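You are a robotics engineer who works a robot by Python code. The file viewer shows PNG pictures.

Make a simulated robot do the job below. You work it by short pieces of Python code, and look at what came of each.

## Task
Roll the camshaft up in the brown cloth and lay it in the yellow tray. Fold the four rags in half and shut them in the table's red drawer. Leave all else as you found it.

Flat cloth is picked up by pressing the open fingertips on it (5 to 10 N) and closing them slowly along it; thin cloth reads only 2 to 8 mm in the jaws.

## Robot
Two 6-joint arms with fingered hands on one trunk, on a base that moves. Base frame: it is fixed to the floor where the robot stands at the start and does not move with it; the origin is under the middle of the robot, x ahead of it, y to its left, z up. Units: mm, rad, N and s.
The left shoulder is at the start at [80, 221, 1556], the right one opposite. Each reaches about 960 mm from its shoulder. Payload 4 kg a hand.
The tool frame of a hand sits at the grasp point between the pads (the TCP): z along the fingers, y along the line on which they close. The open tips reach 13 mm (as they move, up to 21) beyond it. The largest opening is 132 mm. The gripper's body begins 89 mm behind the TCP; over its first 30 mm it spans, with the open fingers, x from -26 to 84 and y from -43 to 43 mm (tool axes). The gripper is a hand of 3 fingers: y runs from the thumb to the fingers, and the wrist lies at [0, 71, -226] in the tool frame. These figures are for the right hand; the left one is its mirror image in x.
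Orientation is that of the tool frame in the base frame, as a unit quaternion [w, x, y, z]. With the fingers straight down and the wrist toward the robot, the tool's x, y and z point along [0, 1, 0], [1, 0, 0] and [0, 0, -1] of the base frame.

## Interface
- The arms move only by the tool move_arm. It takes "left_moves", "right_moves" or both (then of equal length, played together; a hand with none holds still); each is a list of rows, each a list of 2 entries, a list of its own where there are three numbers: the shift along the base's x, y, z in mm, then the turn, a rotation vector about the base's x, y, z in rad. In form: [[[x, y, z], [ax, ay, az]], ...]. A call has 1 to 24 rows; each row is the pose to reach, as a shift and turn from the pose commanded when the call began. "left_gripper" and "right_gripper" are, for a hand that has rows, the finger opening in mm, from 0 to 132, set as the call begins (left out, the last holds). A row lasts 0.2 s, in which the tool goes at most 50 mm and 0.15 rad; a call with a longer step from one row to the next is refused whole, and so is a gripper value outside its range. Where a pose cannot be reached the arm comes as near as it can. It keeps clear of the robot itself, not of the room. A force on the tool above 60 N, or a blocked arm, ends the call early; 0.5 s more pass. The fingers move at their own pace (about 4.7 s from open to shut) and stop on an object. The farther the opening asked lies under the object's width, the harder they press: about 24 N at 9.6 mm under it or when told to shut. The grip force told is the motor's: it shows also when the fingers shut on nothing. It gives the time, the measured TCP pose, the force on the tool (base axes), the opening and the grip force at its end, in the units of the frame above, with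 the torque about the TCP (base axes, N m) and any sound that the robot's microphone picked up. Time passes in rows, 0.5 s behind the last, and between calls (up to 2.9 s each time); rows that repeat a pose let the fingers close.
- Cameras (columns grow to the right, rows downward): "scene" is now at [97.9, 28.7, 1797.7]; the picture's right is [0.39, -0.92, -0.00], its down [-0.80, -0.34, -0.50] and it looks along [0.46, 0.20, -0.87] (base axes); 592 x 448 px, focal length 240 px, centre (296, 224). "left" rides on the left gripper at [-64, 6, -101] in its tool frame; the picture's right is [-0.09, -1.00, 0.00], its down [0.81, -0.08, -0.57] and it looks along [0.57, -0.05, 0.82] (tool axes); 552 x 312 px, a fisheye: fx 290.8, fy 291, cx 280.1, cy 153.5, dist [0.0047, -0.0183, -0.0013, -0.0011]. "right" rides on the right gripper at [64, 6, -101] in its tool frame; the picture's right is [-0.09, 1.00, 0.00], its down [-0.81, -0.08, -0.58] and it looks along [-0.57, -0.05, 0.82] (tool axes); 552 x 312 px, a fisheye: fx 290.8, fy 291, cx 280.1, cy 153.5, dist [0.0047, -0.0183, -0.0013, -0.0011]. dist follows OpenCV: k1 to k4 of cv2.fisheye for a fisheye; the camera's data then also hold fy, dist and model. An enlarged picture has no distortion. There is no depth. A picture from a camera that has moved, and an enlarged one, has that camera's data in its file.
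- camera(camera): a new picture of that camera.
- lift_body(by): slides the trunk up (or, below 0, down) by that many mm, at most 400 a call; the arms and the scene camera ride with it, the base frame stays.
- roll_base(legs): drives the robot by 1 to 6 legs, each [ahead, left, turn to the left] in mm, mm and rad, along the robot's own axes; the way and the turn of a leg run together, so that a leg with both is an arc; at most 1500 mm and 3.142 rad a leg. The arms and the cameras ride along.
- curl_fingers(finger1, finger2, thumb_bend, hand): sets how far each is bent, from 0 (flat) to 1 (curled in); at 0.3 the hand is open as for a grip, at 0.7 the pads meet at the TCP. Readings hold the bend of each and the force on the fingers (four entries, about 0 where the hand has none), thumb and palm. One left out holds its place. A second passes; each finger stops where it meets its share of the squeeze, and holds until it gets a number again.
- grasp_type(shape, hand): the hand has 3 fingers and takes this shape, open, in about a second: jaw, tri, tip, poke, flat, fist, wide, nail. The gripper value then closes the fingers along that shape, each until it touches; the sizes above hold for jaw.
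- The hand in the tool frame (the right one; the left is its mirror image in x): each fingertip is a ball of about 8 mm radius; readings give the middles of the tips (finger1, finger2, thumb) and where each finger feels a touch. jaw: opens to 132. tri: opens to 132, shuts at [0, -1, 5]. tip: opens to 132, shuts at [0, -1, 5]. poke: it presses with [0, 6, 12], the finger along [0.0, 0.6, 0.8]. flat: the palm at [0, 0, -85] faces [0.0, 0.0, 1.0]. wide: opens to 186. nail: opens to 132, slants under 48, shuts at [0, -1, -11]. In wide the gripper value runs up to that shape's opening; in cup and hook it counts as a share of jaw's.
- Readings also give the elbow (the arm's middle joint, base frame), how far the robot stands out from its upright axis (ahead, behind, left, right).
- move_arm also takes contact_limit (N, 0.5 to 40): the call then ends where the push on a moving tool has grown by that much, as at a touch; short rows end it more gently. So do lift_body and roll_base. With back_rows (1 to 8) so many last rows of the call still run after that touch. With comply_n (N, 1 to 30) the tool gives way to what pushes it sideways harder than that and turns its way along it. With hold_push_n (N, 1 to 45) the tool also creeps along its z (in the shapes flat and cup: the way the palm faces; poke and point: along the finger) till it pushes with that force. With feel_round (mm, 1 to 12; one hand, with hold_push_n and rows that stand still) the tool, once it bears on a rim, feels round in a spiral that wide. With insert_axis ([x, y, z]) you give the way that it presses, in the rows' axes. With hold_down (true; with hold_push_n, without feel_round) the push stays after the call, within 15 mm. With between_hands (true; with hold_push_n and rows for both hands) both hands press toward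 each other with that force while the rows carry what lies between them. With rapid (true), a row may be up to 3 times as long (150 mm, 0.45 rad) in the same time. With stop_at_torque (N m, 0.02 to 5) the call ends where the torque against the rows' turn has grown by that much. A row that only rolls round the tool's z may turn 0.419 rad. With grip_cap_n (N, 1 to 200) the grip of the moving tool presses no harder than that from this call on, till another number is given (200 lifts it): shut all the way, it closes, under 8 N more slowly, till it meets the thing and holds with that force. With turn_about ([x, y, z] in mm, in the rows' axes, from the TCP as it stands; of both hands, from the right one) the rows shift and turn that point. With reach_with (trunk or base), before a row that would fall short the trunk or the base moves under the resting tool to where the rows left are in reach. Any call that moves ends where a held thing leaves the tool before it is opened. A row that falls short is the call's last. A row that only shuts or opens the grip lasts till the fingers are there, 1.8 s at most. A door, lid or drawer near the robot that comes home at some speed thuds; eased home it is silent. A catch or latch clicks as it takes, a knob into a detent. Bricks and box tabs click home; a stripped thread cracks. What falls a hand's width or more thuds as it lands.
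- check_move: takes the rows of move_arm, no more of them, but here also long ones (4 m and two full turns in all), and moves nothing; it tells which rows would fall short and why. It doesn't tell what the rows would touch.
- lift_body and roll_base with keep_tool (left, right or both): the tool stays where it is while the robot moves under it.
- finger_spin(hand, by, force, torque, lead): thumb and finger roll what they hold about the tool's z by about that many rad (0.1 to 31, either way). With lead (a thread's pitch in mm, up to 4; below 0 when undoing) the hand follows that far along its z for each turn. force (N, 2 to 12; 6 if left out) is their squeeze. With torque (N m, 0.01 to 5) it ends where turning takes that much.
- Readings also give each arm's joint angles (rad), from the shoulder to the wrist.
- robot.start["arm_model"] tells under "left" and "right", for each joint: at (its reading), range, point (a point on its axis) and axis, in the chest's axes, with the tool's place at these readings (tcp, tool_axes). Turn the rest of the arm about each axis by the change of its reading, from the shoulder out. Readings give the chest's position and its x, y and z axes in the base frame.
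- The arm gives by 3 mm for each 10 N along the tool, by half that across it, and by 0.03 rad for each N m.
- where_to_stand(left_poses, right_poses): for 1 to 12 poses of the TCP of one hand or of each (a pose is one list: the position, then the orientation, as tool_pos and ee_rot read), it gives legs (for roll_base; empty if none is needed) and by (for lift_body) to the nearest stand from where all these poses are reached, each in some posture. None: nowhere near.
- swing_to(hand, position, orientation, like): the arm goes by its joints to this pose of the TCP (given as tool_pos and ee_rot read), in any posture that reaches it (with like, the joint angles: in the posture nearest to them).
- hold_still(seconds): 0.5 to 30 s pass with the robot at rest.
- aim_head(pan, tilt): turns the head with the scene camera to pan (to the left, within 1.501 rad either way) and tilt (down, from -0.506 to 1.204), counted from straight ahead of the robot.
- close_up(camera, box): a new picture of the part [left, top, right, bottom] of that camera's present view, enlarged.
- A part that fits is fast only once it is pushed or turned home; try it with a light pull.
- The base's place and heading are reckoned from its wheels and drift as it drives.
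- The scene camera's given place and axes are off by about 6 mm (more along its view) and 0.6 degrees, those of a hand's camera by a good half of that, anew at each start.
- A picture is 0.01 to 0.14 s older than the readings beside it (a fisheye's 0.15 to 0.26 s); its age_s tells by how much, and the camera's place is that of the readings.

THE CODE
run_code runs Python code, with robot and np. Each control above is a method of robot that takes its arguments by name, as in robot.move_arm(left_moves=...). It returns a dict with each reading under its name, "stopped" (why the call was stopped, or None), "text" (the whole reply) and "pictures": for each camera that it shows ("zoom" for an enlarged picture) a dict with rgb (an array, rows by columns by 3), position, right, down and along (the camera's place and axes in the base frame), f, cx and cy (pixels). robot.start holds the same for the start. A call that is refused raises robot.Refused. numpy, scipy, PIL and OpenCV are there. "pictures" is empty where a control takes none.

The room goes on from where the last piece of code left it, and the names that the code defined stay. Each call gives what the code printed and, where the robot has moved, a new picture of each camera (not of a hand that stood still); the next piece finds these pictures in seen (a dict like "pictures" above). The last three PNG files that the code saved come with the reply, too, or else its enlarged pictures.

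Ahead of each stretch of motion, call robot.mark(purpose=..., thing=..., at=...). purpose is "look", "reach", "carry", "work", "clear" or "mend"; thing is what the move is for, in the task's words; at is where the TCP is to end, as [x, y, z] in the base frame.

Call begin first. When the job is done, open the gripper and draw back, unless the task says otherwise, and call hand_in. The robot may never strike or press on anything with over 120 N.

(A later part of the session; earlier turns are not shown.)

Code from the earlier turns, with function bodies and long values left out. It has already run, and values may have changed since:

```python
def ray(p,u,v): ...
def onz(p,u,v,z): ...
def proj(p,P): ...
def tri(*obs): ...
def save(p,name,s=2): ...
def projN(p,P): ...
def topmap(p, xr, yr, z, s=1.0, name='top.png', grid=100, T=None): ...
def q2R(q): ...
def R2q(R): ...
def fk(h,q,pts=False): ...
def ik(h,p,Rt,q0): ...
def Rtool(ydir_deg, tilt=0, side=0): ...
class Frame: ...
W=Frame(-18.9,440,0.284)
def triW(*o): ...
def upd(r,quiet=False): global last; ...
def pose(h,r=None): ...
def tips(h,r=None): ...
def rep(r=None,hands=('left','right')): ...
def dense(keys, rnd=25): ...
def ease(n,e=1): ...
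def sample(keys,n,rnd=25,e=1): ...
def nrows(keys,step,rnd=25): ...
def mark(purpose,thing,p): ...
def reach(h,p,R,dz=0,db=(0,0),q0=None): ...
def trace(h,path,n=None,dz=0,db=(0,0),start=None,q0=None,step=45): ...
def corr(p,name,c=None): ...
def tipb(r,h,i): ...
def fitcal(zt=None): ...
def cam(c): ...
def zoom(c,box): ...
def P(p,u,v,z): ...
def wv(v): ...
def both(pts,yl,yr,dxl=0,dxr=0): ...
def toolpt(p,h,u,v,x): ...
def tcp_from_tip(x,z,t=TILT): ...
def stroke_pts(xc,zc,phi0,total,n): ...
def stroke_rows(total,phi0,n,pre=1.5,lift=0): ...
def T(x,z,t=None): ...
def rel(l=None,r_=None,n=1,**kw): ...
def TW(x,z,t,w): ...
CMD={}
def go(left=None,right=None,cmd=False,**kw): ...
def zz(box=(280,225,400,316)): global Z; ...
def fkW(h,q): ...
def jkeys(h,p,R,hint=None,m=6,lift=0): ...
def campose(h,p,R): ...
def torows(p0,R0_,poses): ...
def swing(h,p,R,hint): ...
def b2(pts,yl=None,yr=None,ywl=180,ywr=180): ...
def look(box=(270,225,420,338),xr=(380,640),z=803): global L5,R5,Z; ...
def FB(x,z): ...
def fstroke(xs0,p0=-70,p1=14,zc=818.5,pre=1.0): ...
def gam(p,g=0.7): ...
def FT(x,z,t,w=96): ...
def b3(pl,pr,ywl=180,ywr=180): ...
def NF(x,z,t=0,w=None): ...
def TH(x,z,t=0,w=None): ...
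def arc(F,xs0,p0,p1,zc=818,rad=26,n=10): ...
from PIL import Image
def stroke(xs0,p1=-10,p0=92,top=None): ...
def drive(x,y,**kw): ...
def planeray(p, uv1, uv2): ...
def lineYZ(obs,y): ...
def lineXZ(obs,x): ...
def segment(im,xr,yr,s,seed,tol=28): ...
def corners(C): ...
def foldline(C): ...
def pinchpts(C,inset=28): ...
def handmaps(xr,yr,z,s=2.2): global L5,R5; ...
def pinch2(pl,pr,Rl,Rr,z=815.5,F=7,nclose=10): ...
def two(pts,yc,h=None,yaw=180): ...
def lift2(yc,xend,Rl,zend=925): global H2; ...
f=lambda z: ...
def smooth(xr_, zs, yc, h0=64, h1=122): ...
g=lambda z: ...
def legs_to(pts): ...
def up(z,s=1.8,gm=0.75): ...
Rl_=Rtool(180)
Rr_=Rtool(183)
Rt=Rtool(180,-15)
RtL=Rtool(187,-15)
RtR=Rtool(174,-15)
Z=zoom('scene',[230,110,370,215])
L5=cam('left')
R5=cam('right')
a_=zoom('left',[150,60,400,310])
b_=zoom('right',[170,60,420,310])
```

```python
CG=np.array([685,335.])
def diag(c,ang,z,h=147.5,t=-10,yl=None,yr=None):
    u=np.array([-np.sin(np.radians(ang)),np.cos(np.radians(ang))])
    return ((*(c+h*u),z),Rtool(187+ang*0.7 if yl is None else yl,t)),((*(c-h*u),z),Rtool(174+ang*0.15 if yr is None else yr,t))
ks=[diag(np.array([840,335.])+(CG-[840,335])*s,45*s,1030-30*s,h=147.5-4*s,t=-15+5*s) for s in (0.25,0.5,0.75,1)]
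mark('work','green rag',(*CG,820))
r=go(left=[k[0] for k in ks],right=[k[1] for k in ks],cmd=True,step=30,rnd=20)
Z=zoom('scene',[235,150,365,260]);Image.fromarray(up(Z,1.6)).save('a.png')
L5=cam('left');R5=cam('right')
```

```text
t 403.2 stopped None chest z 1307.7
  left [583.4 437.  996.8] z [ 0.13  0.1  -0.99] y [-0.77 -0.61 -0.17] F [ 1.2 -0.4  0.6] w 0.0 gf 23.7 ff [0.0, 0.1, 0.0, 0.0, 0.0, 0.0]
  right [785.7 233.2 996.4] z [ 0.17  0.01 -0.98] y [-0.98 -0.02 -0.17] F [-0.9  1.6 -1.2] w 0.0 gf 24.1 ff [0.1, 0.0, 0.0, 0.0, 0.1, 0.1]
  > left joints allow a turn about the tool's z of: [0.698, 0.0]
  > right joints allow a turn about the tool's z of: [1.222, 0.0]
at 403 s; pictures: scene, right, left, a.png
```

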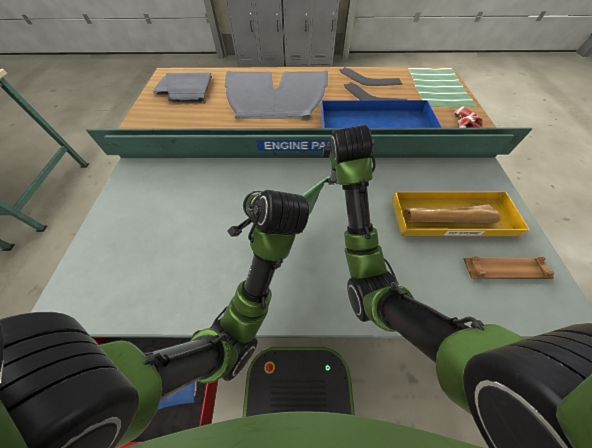

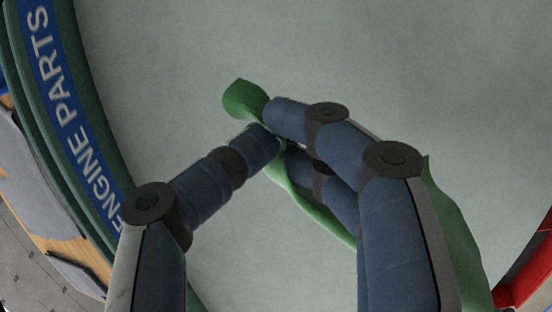

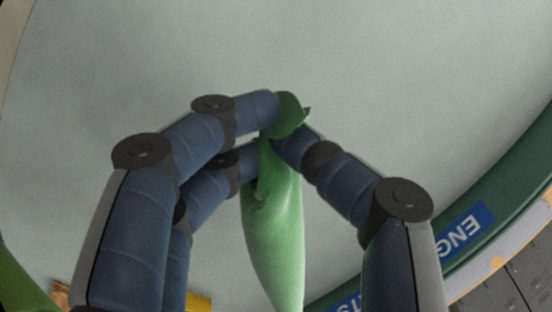

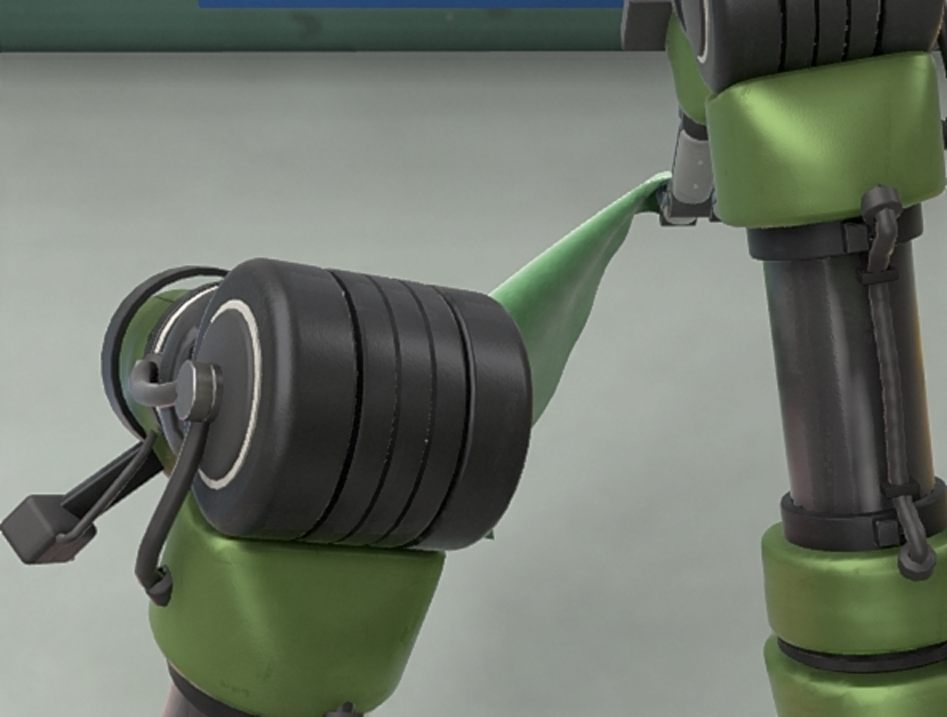

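```python
X,e=triW((Z,494/1.6,540/1.6),(R5,428,155));print(X,e)
n45=np.array([1,1,0])/2**.5;u45=np.array([-1,1,0])/2**.5
print('along normal',(X-[*CG,0])@n45,'along diag',(X-[*CG,0])@u45)
for d in (-20,0,20,40,60):
    q=np.array([*CG,822])+d*n45;print(d,np.round(proj(R5,W.b(q))),np.round(proj(L5,W.b(q))),np.round(1.6*proj(Z,W.b(q))))
b_=zoom('right',[270,110,480,310]);a_=zoom('left',[190,100,360,270])
Image.fromarray(np.concatenate([up(a_,1.2),up(b_,1.2)],1)).save('a.png')
```

```text
[663.474 328.018 863.672] [0.8 0.8]
along normal -20.158537175838198 along diag 10.284440497551179
-20 [414. 126.] [240. 163.] [505. 567.]
0 [400. 137.] [256. 161.] [479. 544.]
20 [386. 147.] [273. 159.] [453. 521.]
40 [373. 156.] [290. 157.] [428. 499.]
60 [360. 165.] [306. 155.] [403. 477.]
at 403 s; pictures: a.png
```

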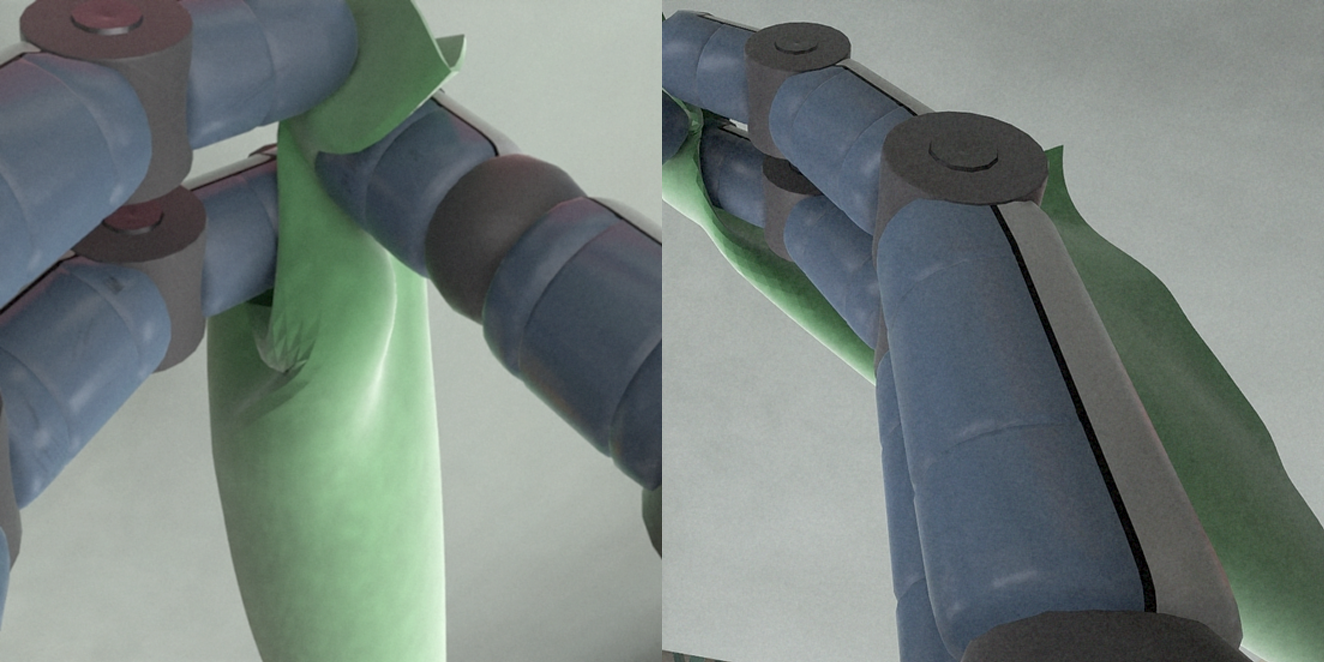

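```python
k=diag(CG,45,895,h=143.5,t=-8)
r=go(left=[k[0]],right=[k[1]],cmd=True,step=14)
Z=zoom('scene',[240,165,360,275]);Image.fromarray(up(Z,1.6)).save('a.png')
iL,iR=handmaps((520,860),(170,510),802,2)
```

```text
t 405.7 stopped None chest z 1307.8
  left [583.5 436.7 892.2] z [ 0.1   0.08 -0.99] y [-0.78 -0.62 -0.13] F [ 1.1 -0.6  1.2] w 0.0 gf 24.0 ff [0.0, 0.0, 0.0, 0.1, 0.0, 0.1]
  right [785.4 233.8 891.5] z [ 0.14  0.   -0.99] y [-0.99 -0.02 -0.14] F [-0.8  1.9 -0.4] w 0.0 gf 23.7 ff [0.2, 0.1, 0.0, 0.0, 0.0, 0.0]
  > left joints allow a turn about the tool's z of: [0.873, -0.349]
  > right joints allow a turn about the tool's z of: [1.571, 0.0]
at 406 s; pictures: scene, right, left, a.png, b.png
```

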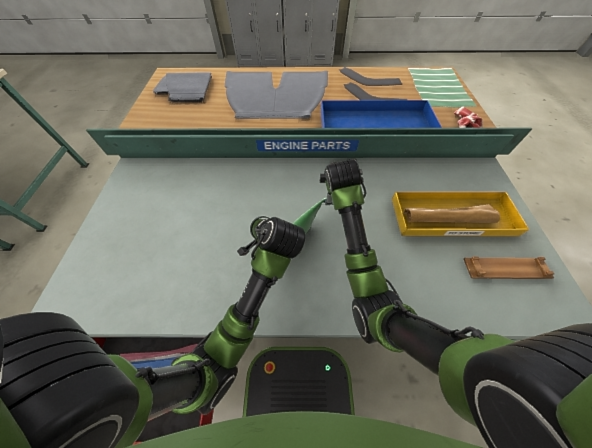

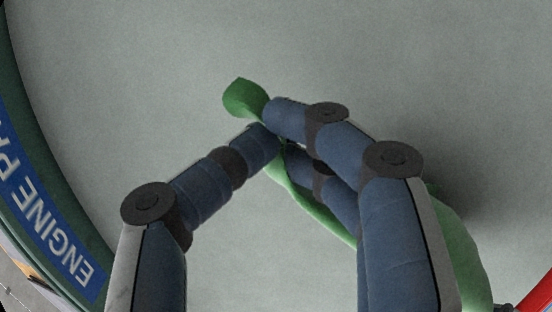

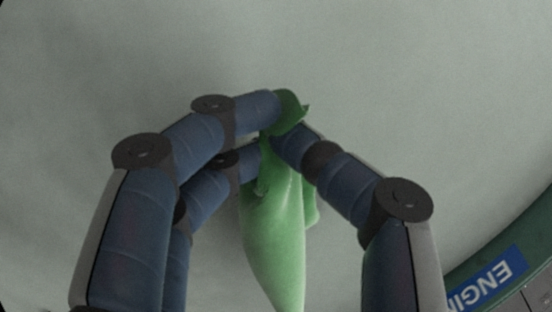

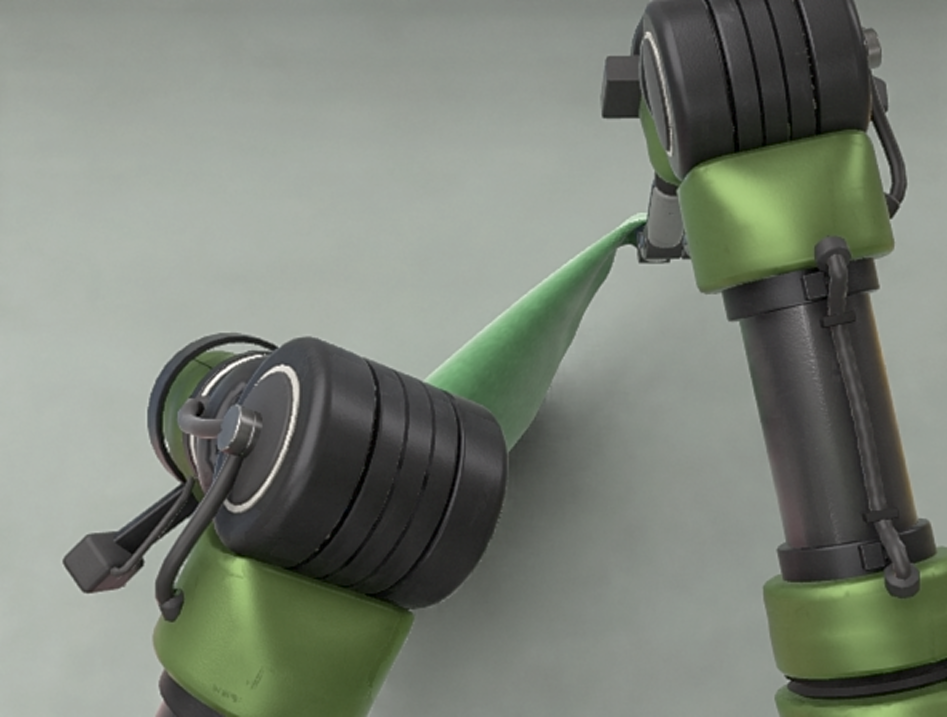

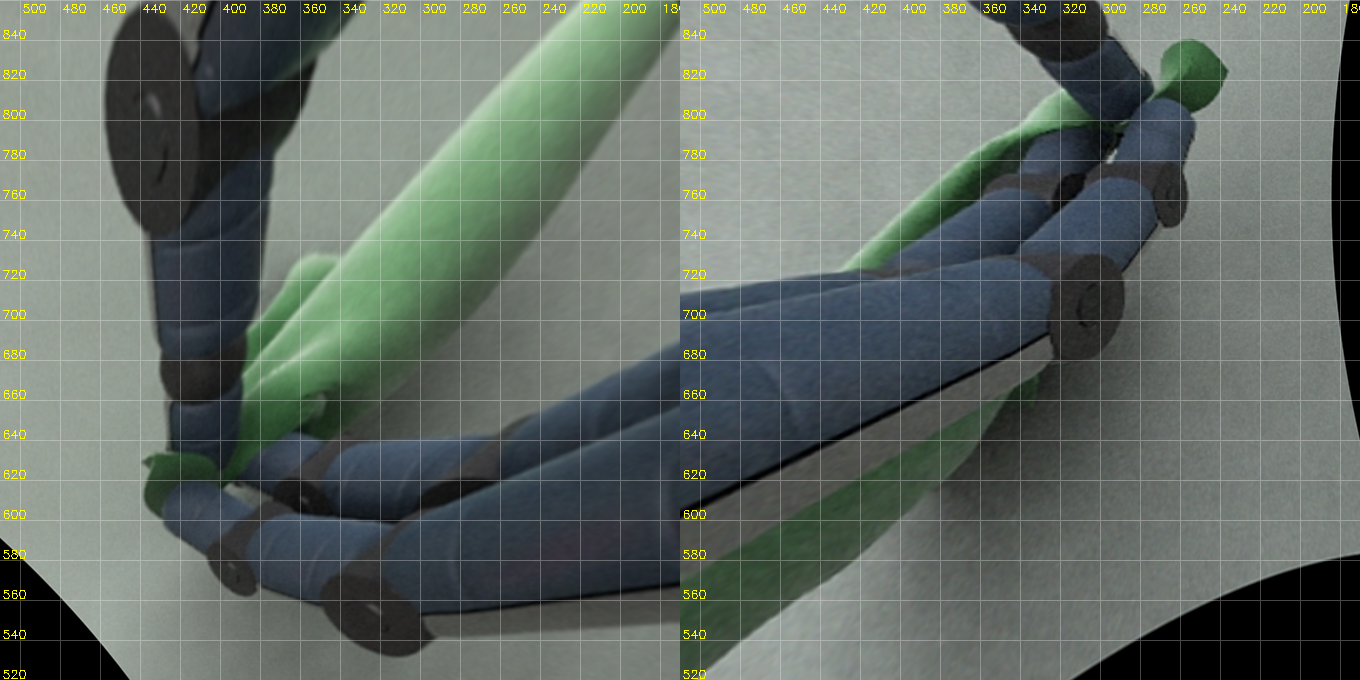

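```python
a_=zoom('left',[250,150,350,250]);b_=zoom('right',[400,160,500,260])
Image.fromarray(np.concatenate([up(a_,1.2,0.9),up(b_,1.2,0.6)],1)).save('a.png')
```

```text
at 406 s; pictures: a.png
```

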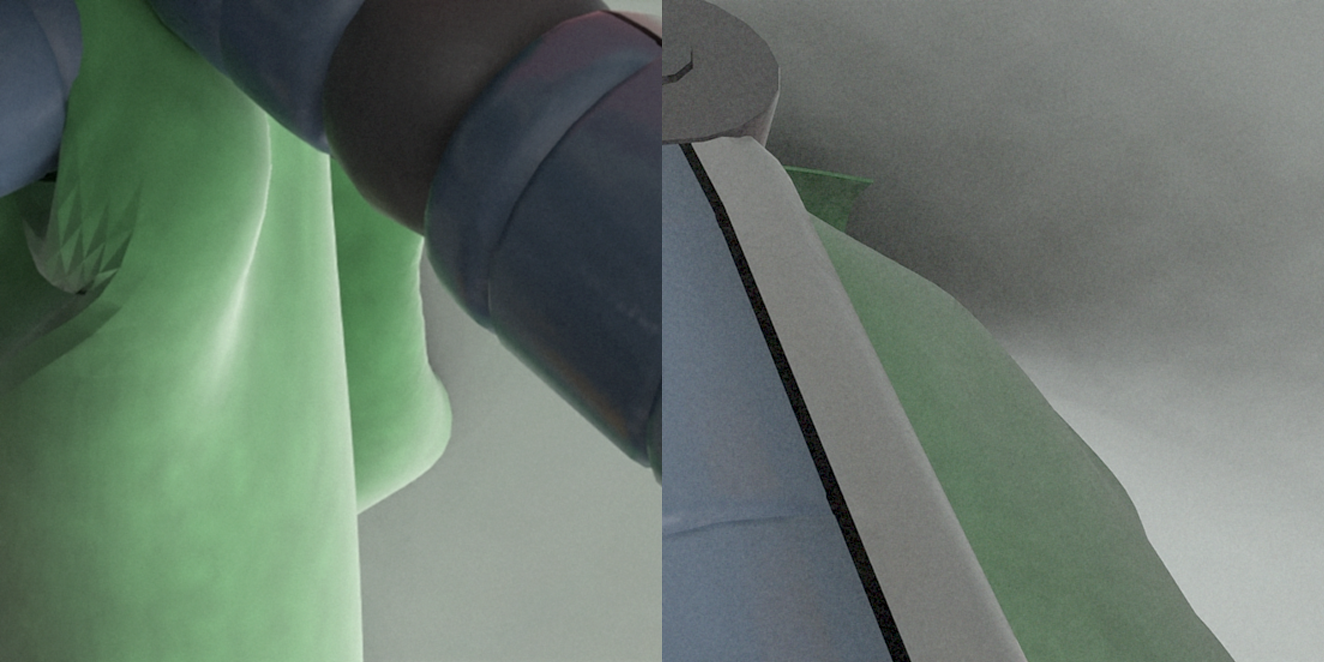

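```python
n2=n45[:2]
ks=[diag(CG+50*n2,45,885,h=143.5,t=-6),diag(CG+105*n2,45,850,h=143.5,t=-3),diag(CG+135*n2,45,828,h=142,t=0)]
r=go(left=[k[0] for k in ks],right=[k[1] for k in ks],cmd=True,step=18,rnd=20)
Z=zoom('scene',[240,165,350,265]);Image.fromarray(up(Z,1.6)).save('a.png')
iL,iR=handmaps((580,920),(230,570),803,2)
```

```text
t 408.2 stopped None chest z 1307.7
  left [679.6 531.6 825.3] z [-0. -0. -1.] y [-0.78 -0.62  0.  ] F [ 0.6 -0.2  0.4] w 0.0 gf 24.2 ff [0.0, 0.1, 0.1, 0.1, 0.1, 0.0]
  right [880.1 330.1 824.7] z [ 0.    0.01 -1.  ] y [-1.   -0.02 -0.  ] F [-0.8  1.3  0.4] w 0.0 gf 24.0 ff [0.1, 0.0, 0.0, 0.1, 0.0, 0.0]
  > left joints allow a turn about the tool's z of: [0.524, -0.873]
  > right joints allow a turn about the tool's z of: [1.047, -0.175]
at 408 s; pictures: scene, right, left, a.png, b.png
```

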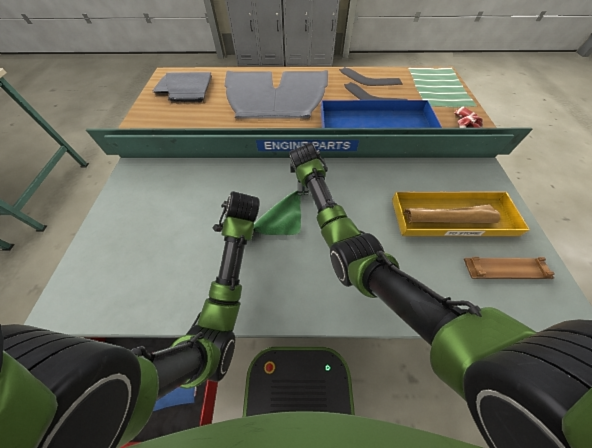

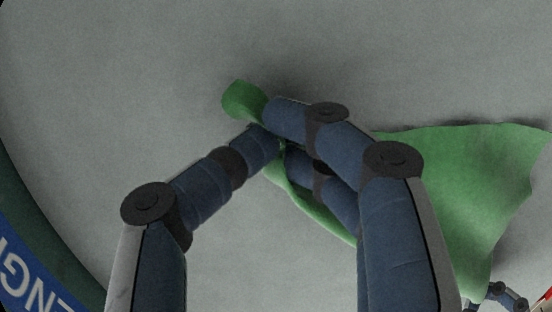

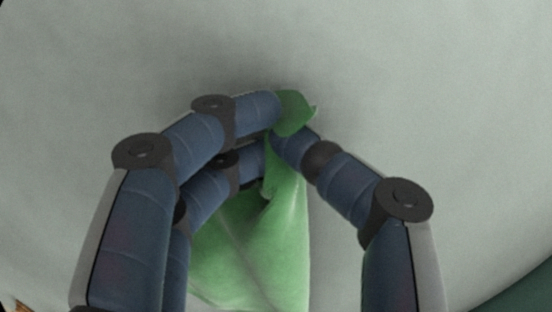

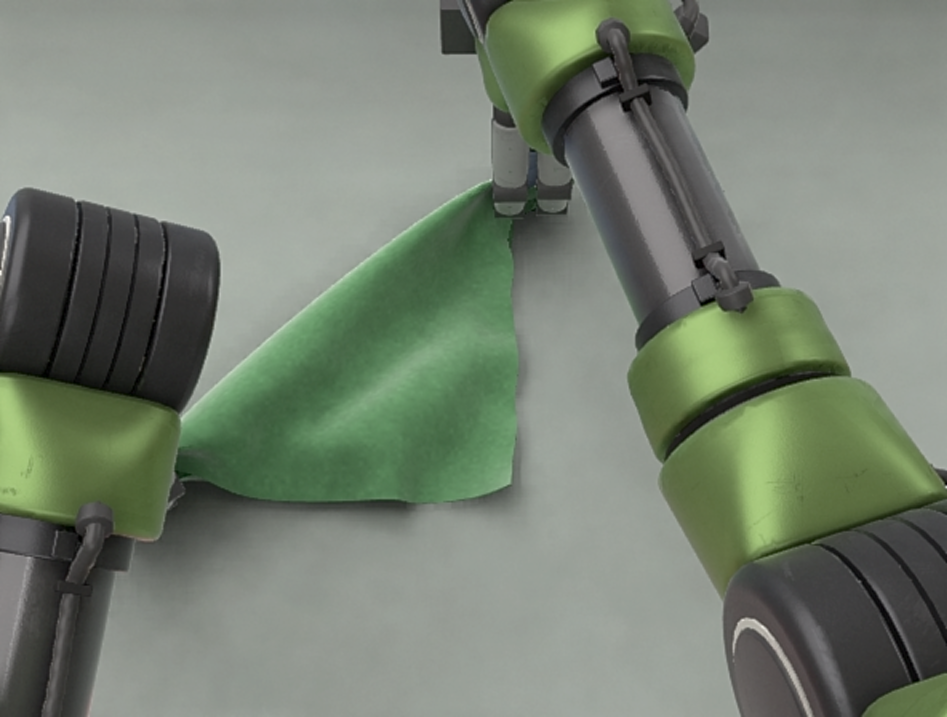

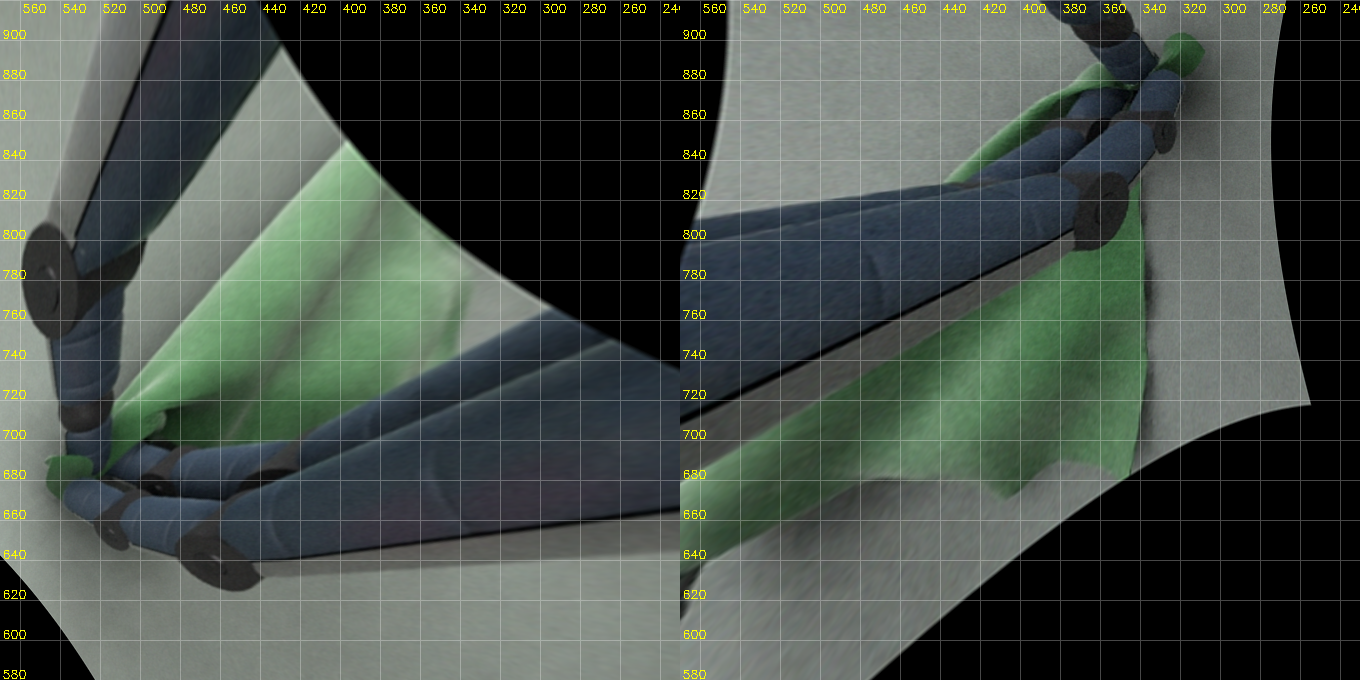

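```python
Z=zoom('scene',[248,186,318,240]);Image.fromarray(up(Z,1.8,0.7)).save('a.png')
b_=zoom('right',[452,100,552,230]);Image.fromarray(up(b_,1.6,0.6)).save('b.png')
topmap(Z,(650,900),(300,560),803,3.5,'c.png',T=W.b,grid=20);
```

```text
at 408 s; pictures: a.png, b.png, c.png
```

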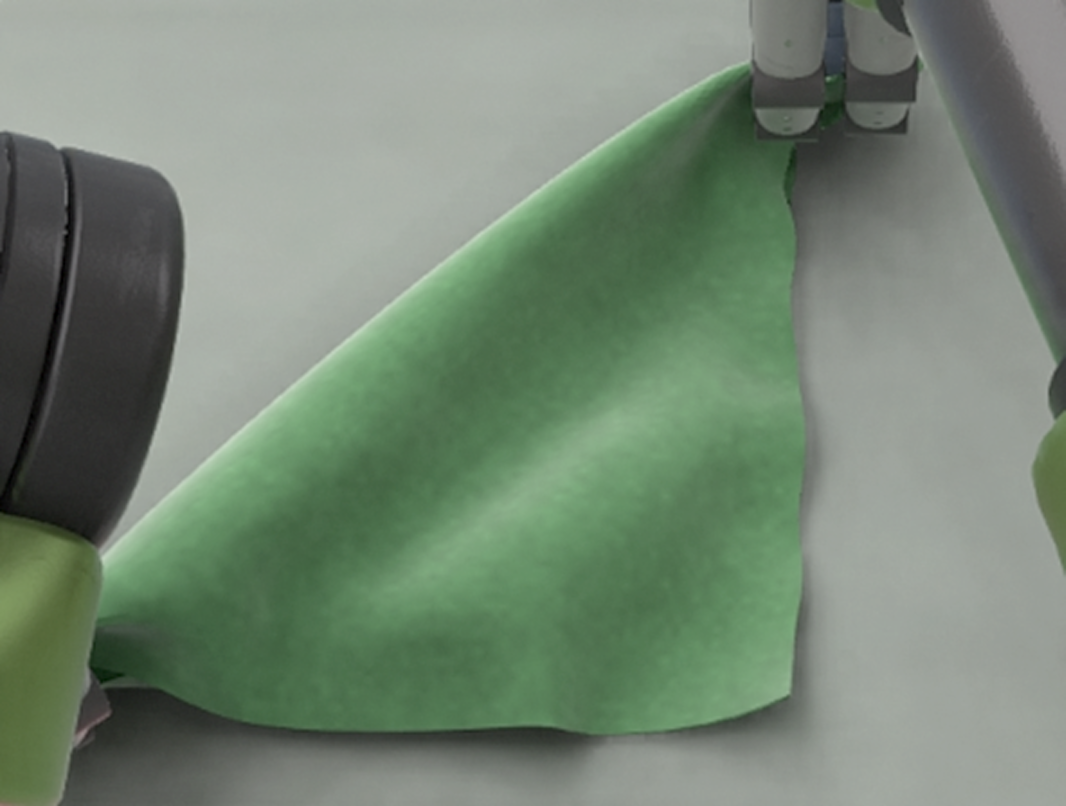

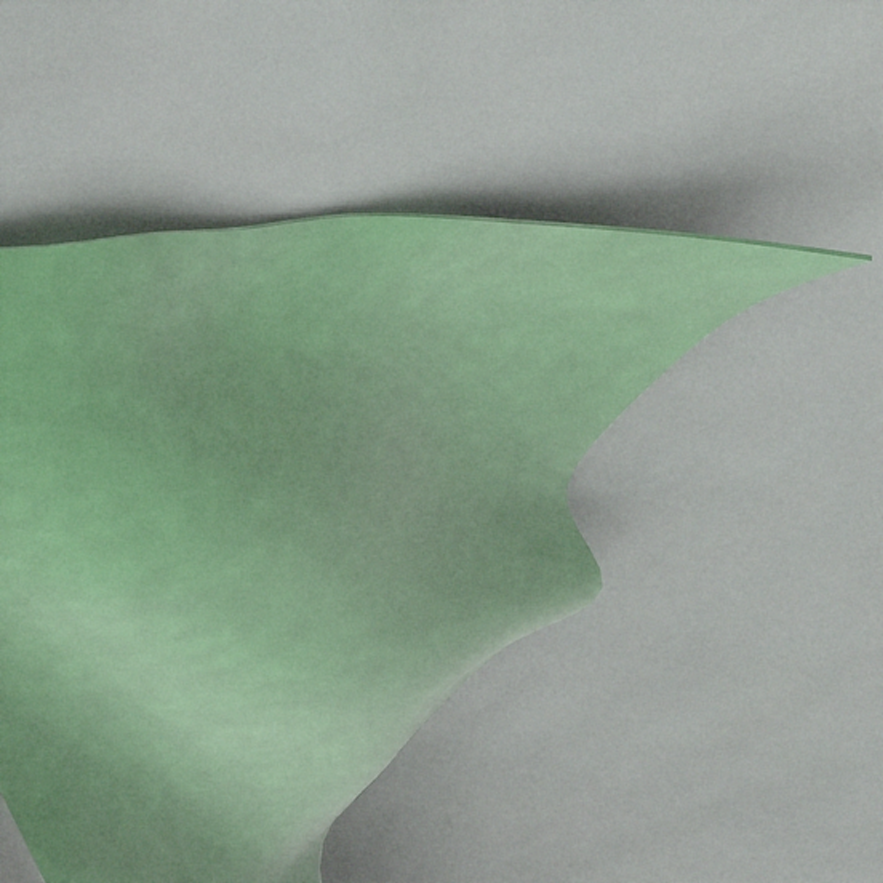

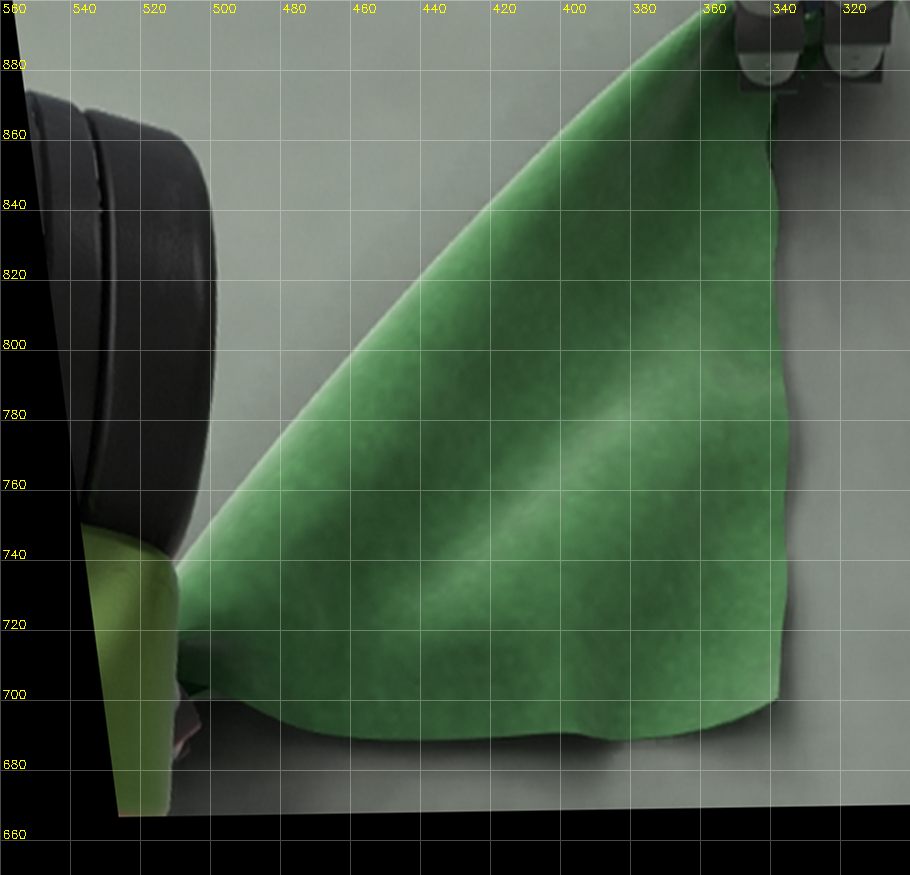

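```python
print(triW((Z,790/1.8,694/1.8),(b_,872/1.6,258/1.6)))
mark('reach','green rag',(704,360,815))
p,R=pose('right')
r=go(right=[(p+[0,0,4],Rtool(181))],n=3,rg=40,quiet=True)
pr=np.array([704,360.])
r=go(right=[((872,326,872),Rtool(181)),((730,352,880),Rtool(182)),((*pr,852),Rtool(182))],cmd=True,step=30,rnd=25)
iL,iR=handmaps((620,920),(270,570),803,2.2)
```

```text
(array([693.303, 338.329, 815.629]), array([0.7, 0.7]))
t 411.7 stopped None chest z 1307.8
  left [679.5 531.9 825.3] z [-0. -0. -1.] y [-0.78 -0.62  0.  ] F [-0.3  0.3  0.6] w 0.0 gf 24.1 ff [0.0, 0.1, 0.1, 0.1, 0.0, 0.0]
  right [703.9 359.9 852.5] z [-0. -0. -1.] y [-1.   -0.03  0.  ] F [ 0.4  0.2 -0.4] w 40.5 gf 0.0 ff [0.0, 0.1, 0.0, 0.1, 0.0, 0.1]
  > right joints allow a turn about the tool's z of: [1.222, -0.175]
at 412 s; pictures: scene, right, b.png
```

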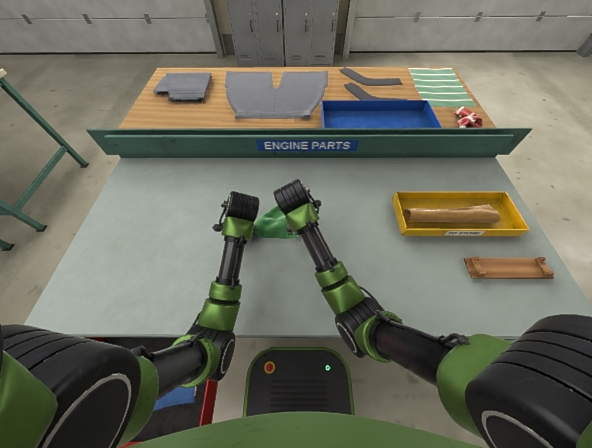

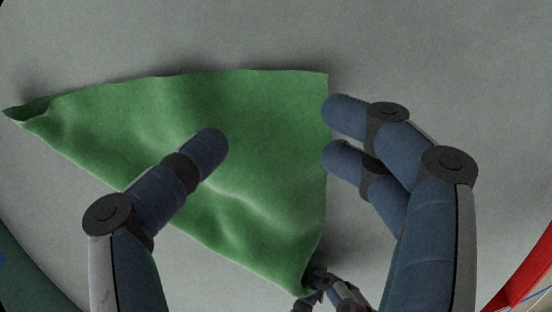

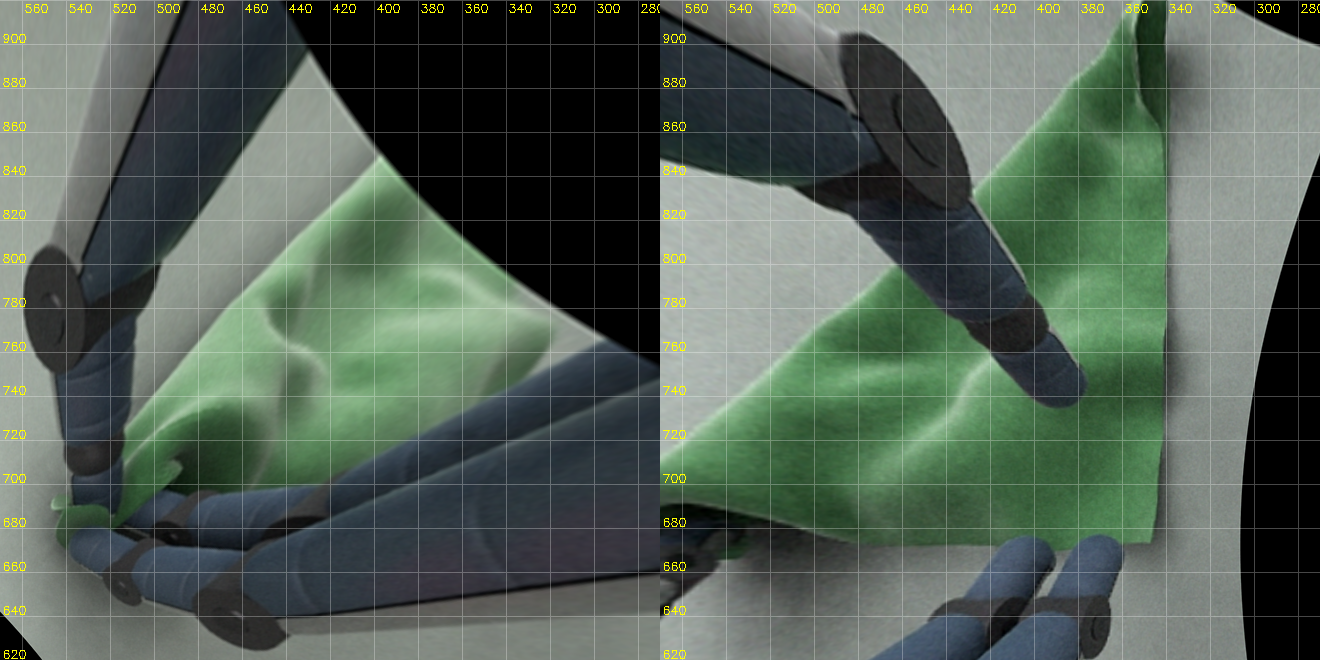

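```python
pr=np.array([689,364.])
mark('work','green rag',(*pr,815))
go(right=[((691,363,835),Rtool(182)),((*pr,815.5),Rtool(182))],cmd=True,step=14,rnd=8,quiet=True)
rel(None,(0,0,0),1,hold_push_n=5)
r=rel(None,(0,0,0),7,hold_push_n=5,right_gripper=0)
CMD['right']=pose('right')
iL,iR=handmaps((620,920),(270,570),803,2.2)
```

```text
t 413.8 stopped None chest z 1307.8
  left [679.3 531.9 825.5] z [-0. -0. -1.] y [-0.78 -0.62  0.  ] F [-0.1  0.4  0.6] w 0.0 gf 24.0 ff [0.1, 0.1, 0.1, 0.0, 0.0, 0.0]
  right [689.8 364.3 815.4] z [-0. -0. -1.] y [-1.   -0.03  0.  ] F [-0.5  0.   2.4] w 40.5 gf 0.0 ff [0.0, 0.0, 0.0, 0.0, 0.0, 0.2]
  > right joints allow a turn about the tool's z of: [0.524, -0.349]
t 417.5 stopped None chest z 1307.7
  left [679.3 532.  825.4] z [-0. -0. -1.] y [-0.78 -0.62  0.  ] F [-0.1  0.6  0.5] w 0.0 gf 23.8 ff [0.0, 0.0, 0.0, 0.0, 0.1, 0.0]
  right [689.4 364.3 815.7] z [ 0.  0. -1.] y [-1.   -0.03  0.  ] F [-0.3  0.2  4.6] w 0.0 gf 23.9 ff [0.1, 0.5, 0.0, 0.1, 0.1, 0.1]
  > right joints allow a turn about the tool's z of: [0.524, -0.349]
at 418 s; pictures: scene, right, b.png
```

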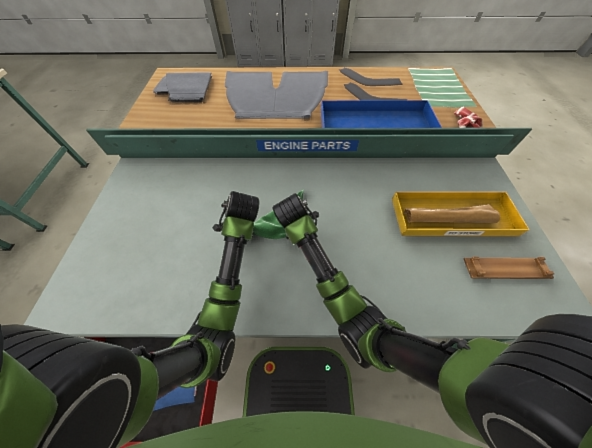

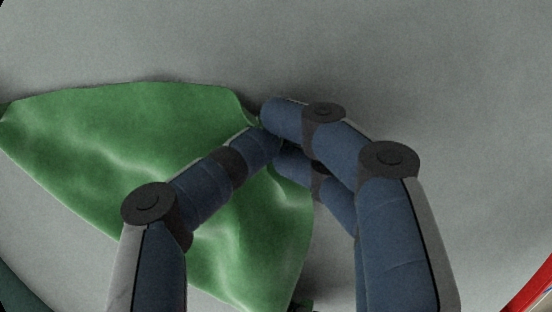

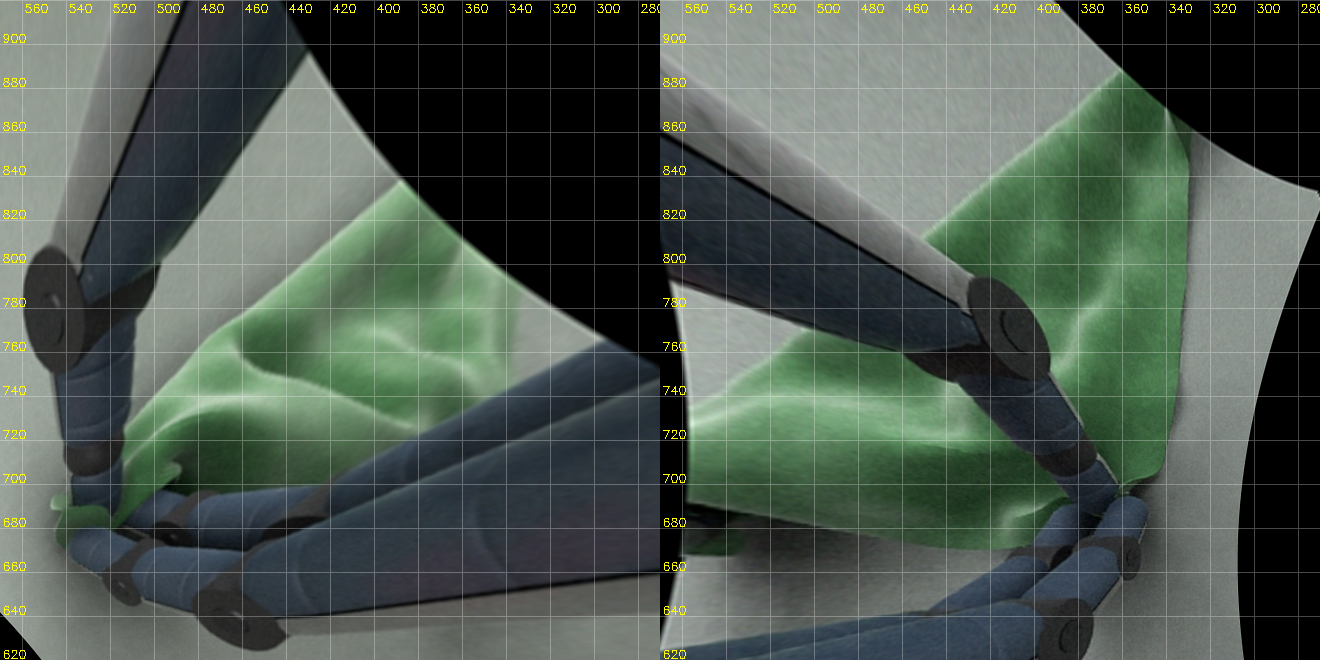

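```python
mark('work','green rag',(800,360,1072))
L=[((684,528,870),Rtool(208,-3)),((735,500,960),Rtool(194,-10)),((800,360+100,1072),Rtool(185,-16))]
Rr=[((692,352,870),Rtool(182,-3)),((738,310,960),Rtool(180,-10)),((800,360-100,1072),Rtool(179,-16))]
r=go(left=L,right=Rr,cmd=True,step=22,rnd=40)
Z=zoom('scene',[230,110,360,220]);Image.fromarray(up(Z,1.6)).save('a.png')
```

```text
t 421.3 stopped None chest z 1307.7
  left [ 799.3  460.3 1069.2] z [ 0.27  0.02 -0.96] y [-0.96 -0.09 -0.27] F [-0.4 -1.4 -0.3] w 0.0 gf 24.0 ff [0.0, 0.0, 0.0, 0.0, 0.0, 0.0]
  right [ 799.7  259.5 1069.3] z [ 0.27 -0.01 -0.96] y [-0.96  0.01 -0.27] F [ 0.   2.9 -1.1] w 0.0 gf 23.8 ff [0.0, 0.1, 0.0, 0.1, 0.1, 0.0]
  > left joints allow a turn about the tool's z of: [0.0, -1.222]
  > right joints allow a turn about the tool's z of: [1.222, 0.0]
at 422 s; pictures: scene, right, left, a.png
```

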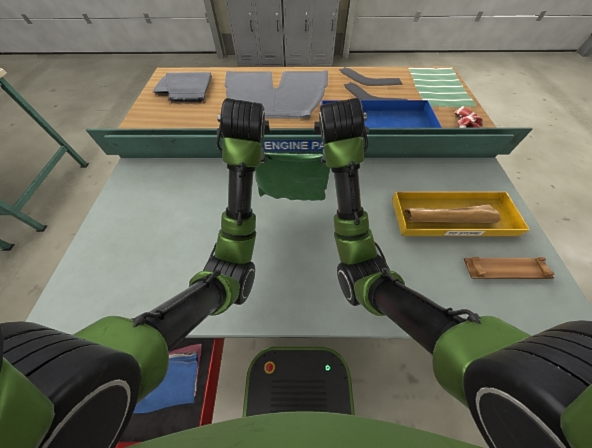

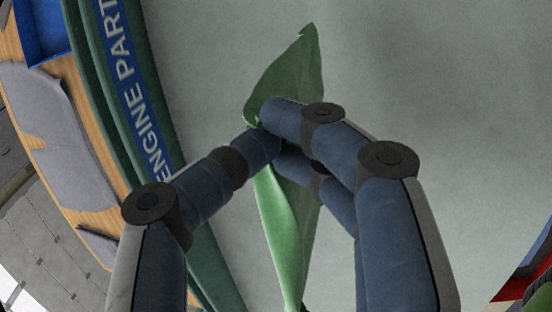

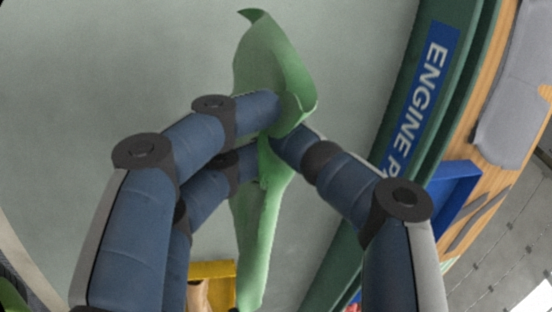

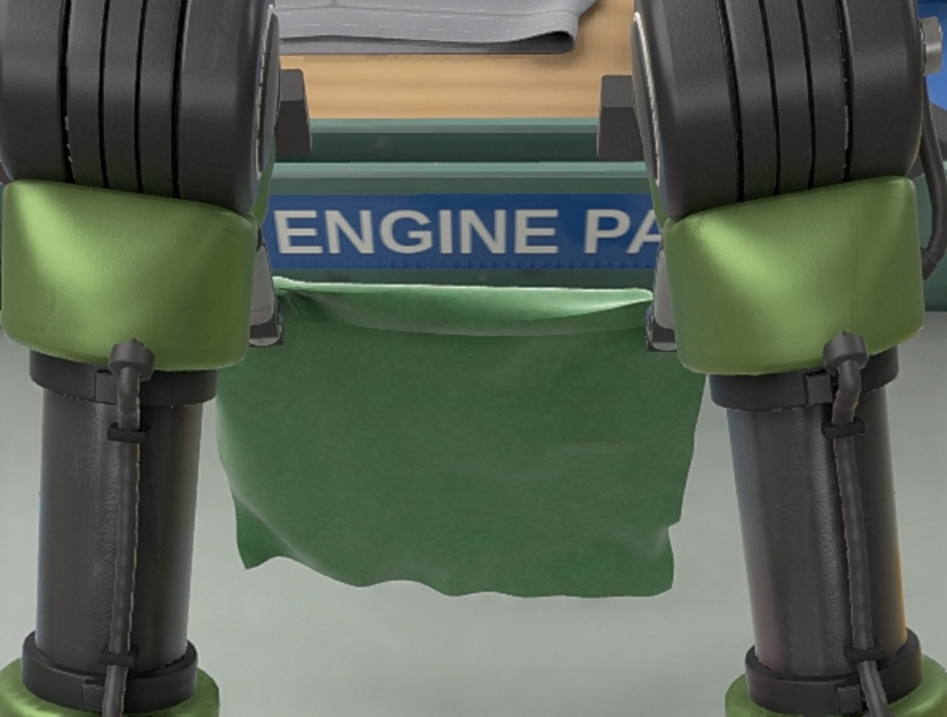

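```python
def tw(pts,yc):
    return dict(left=[((x,yc+h,z),Rtool(yl,t)) for x,z,t,h,yl in pts],right=[((x,yc-h,z),Rtool(180,t)) for x,z,t,h,yl in pts])
mark('work','green rag',(490,345,830))
r=go(**tw([(795,1045,-16,100,185),(745,1020,-16,100,184),(610,900,-16,100,181),(535,845,-16,100,180),(490,830,-16,99,180)],345),cmd=True,step=24,rnd=30)
Z=zoom('scene',[235,195,365,310]);Image.fromarray(up(Z,1.6)).save('a.png')
iL,iR=handmaps((440,800),(180,510),803,2)
```

```text
t 427.7 stopped None chest z 1307.8
  left [488.8 444.4 827.4] z [ 0.27 -0.01 -0.96] y [-0.96 -0.   -0.27] F [ 0.  -0.6  0.8] w 0.0 gf 24.3 ff [0.1, 0.1, 0.1, 0.0, 0.1, 0.0]
  right [489.6 245.5 827.2] z [ 0.27 -0.   -0.96] y [-0.96  0.   -0.27] F [ 0.   2.6 -0.5] w 0.0 gf 24.0 ff [0.1, 0.0, 0.0, 0.0, 0.1, 0.0]
  > left joints allow a turn about the tool's z of: [0.349, -1.222]
  > right joints allow a turn about the tool's z of: [1.222, -0.349]
at 428 s; pictures: scene, right, left, a.png, b.png
```

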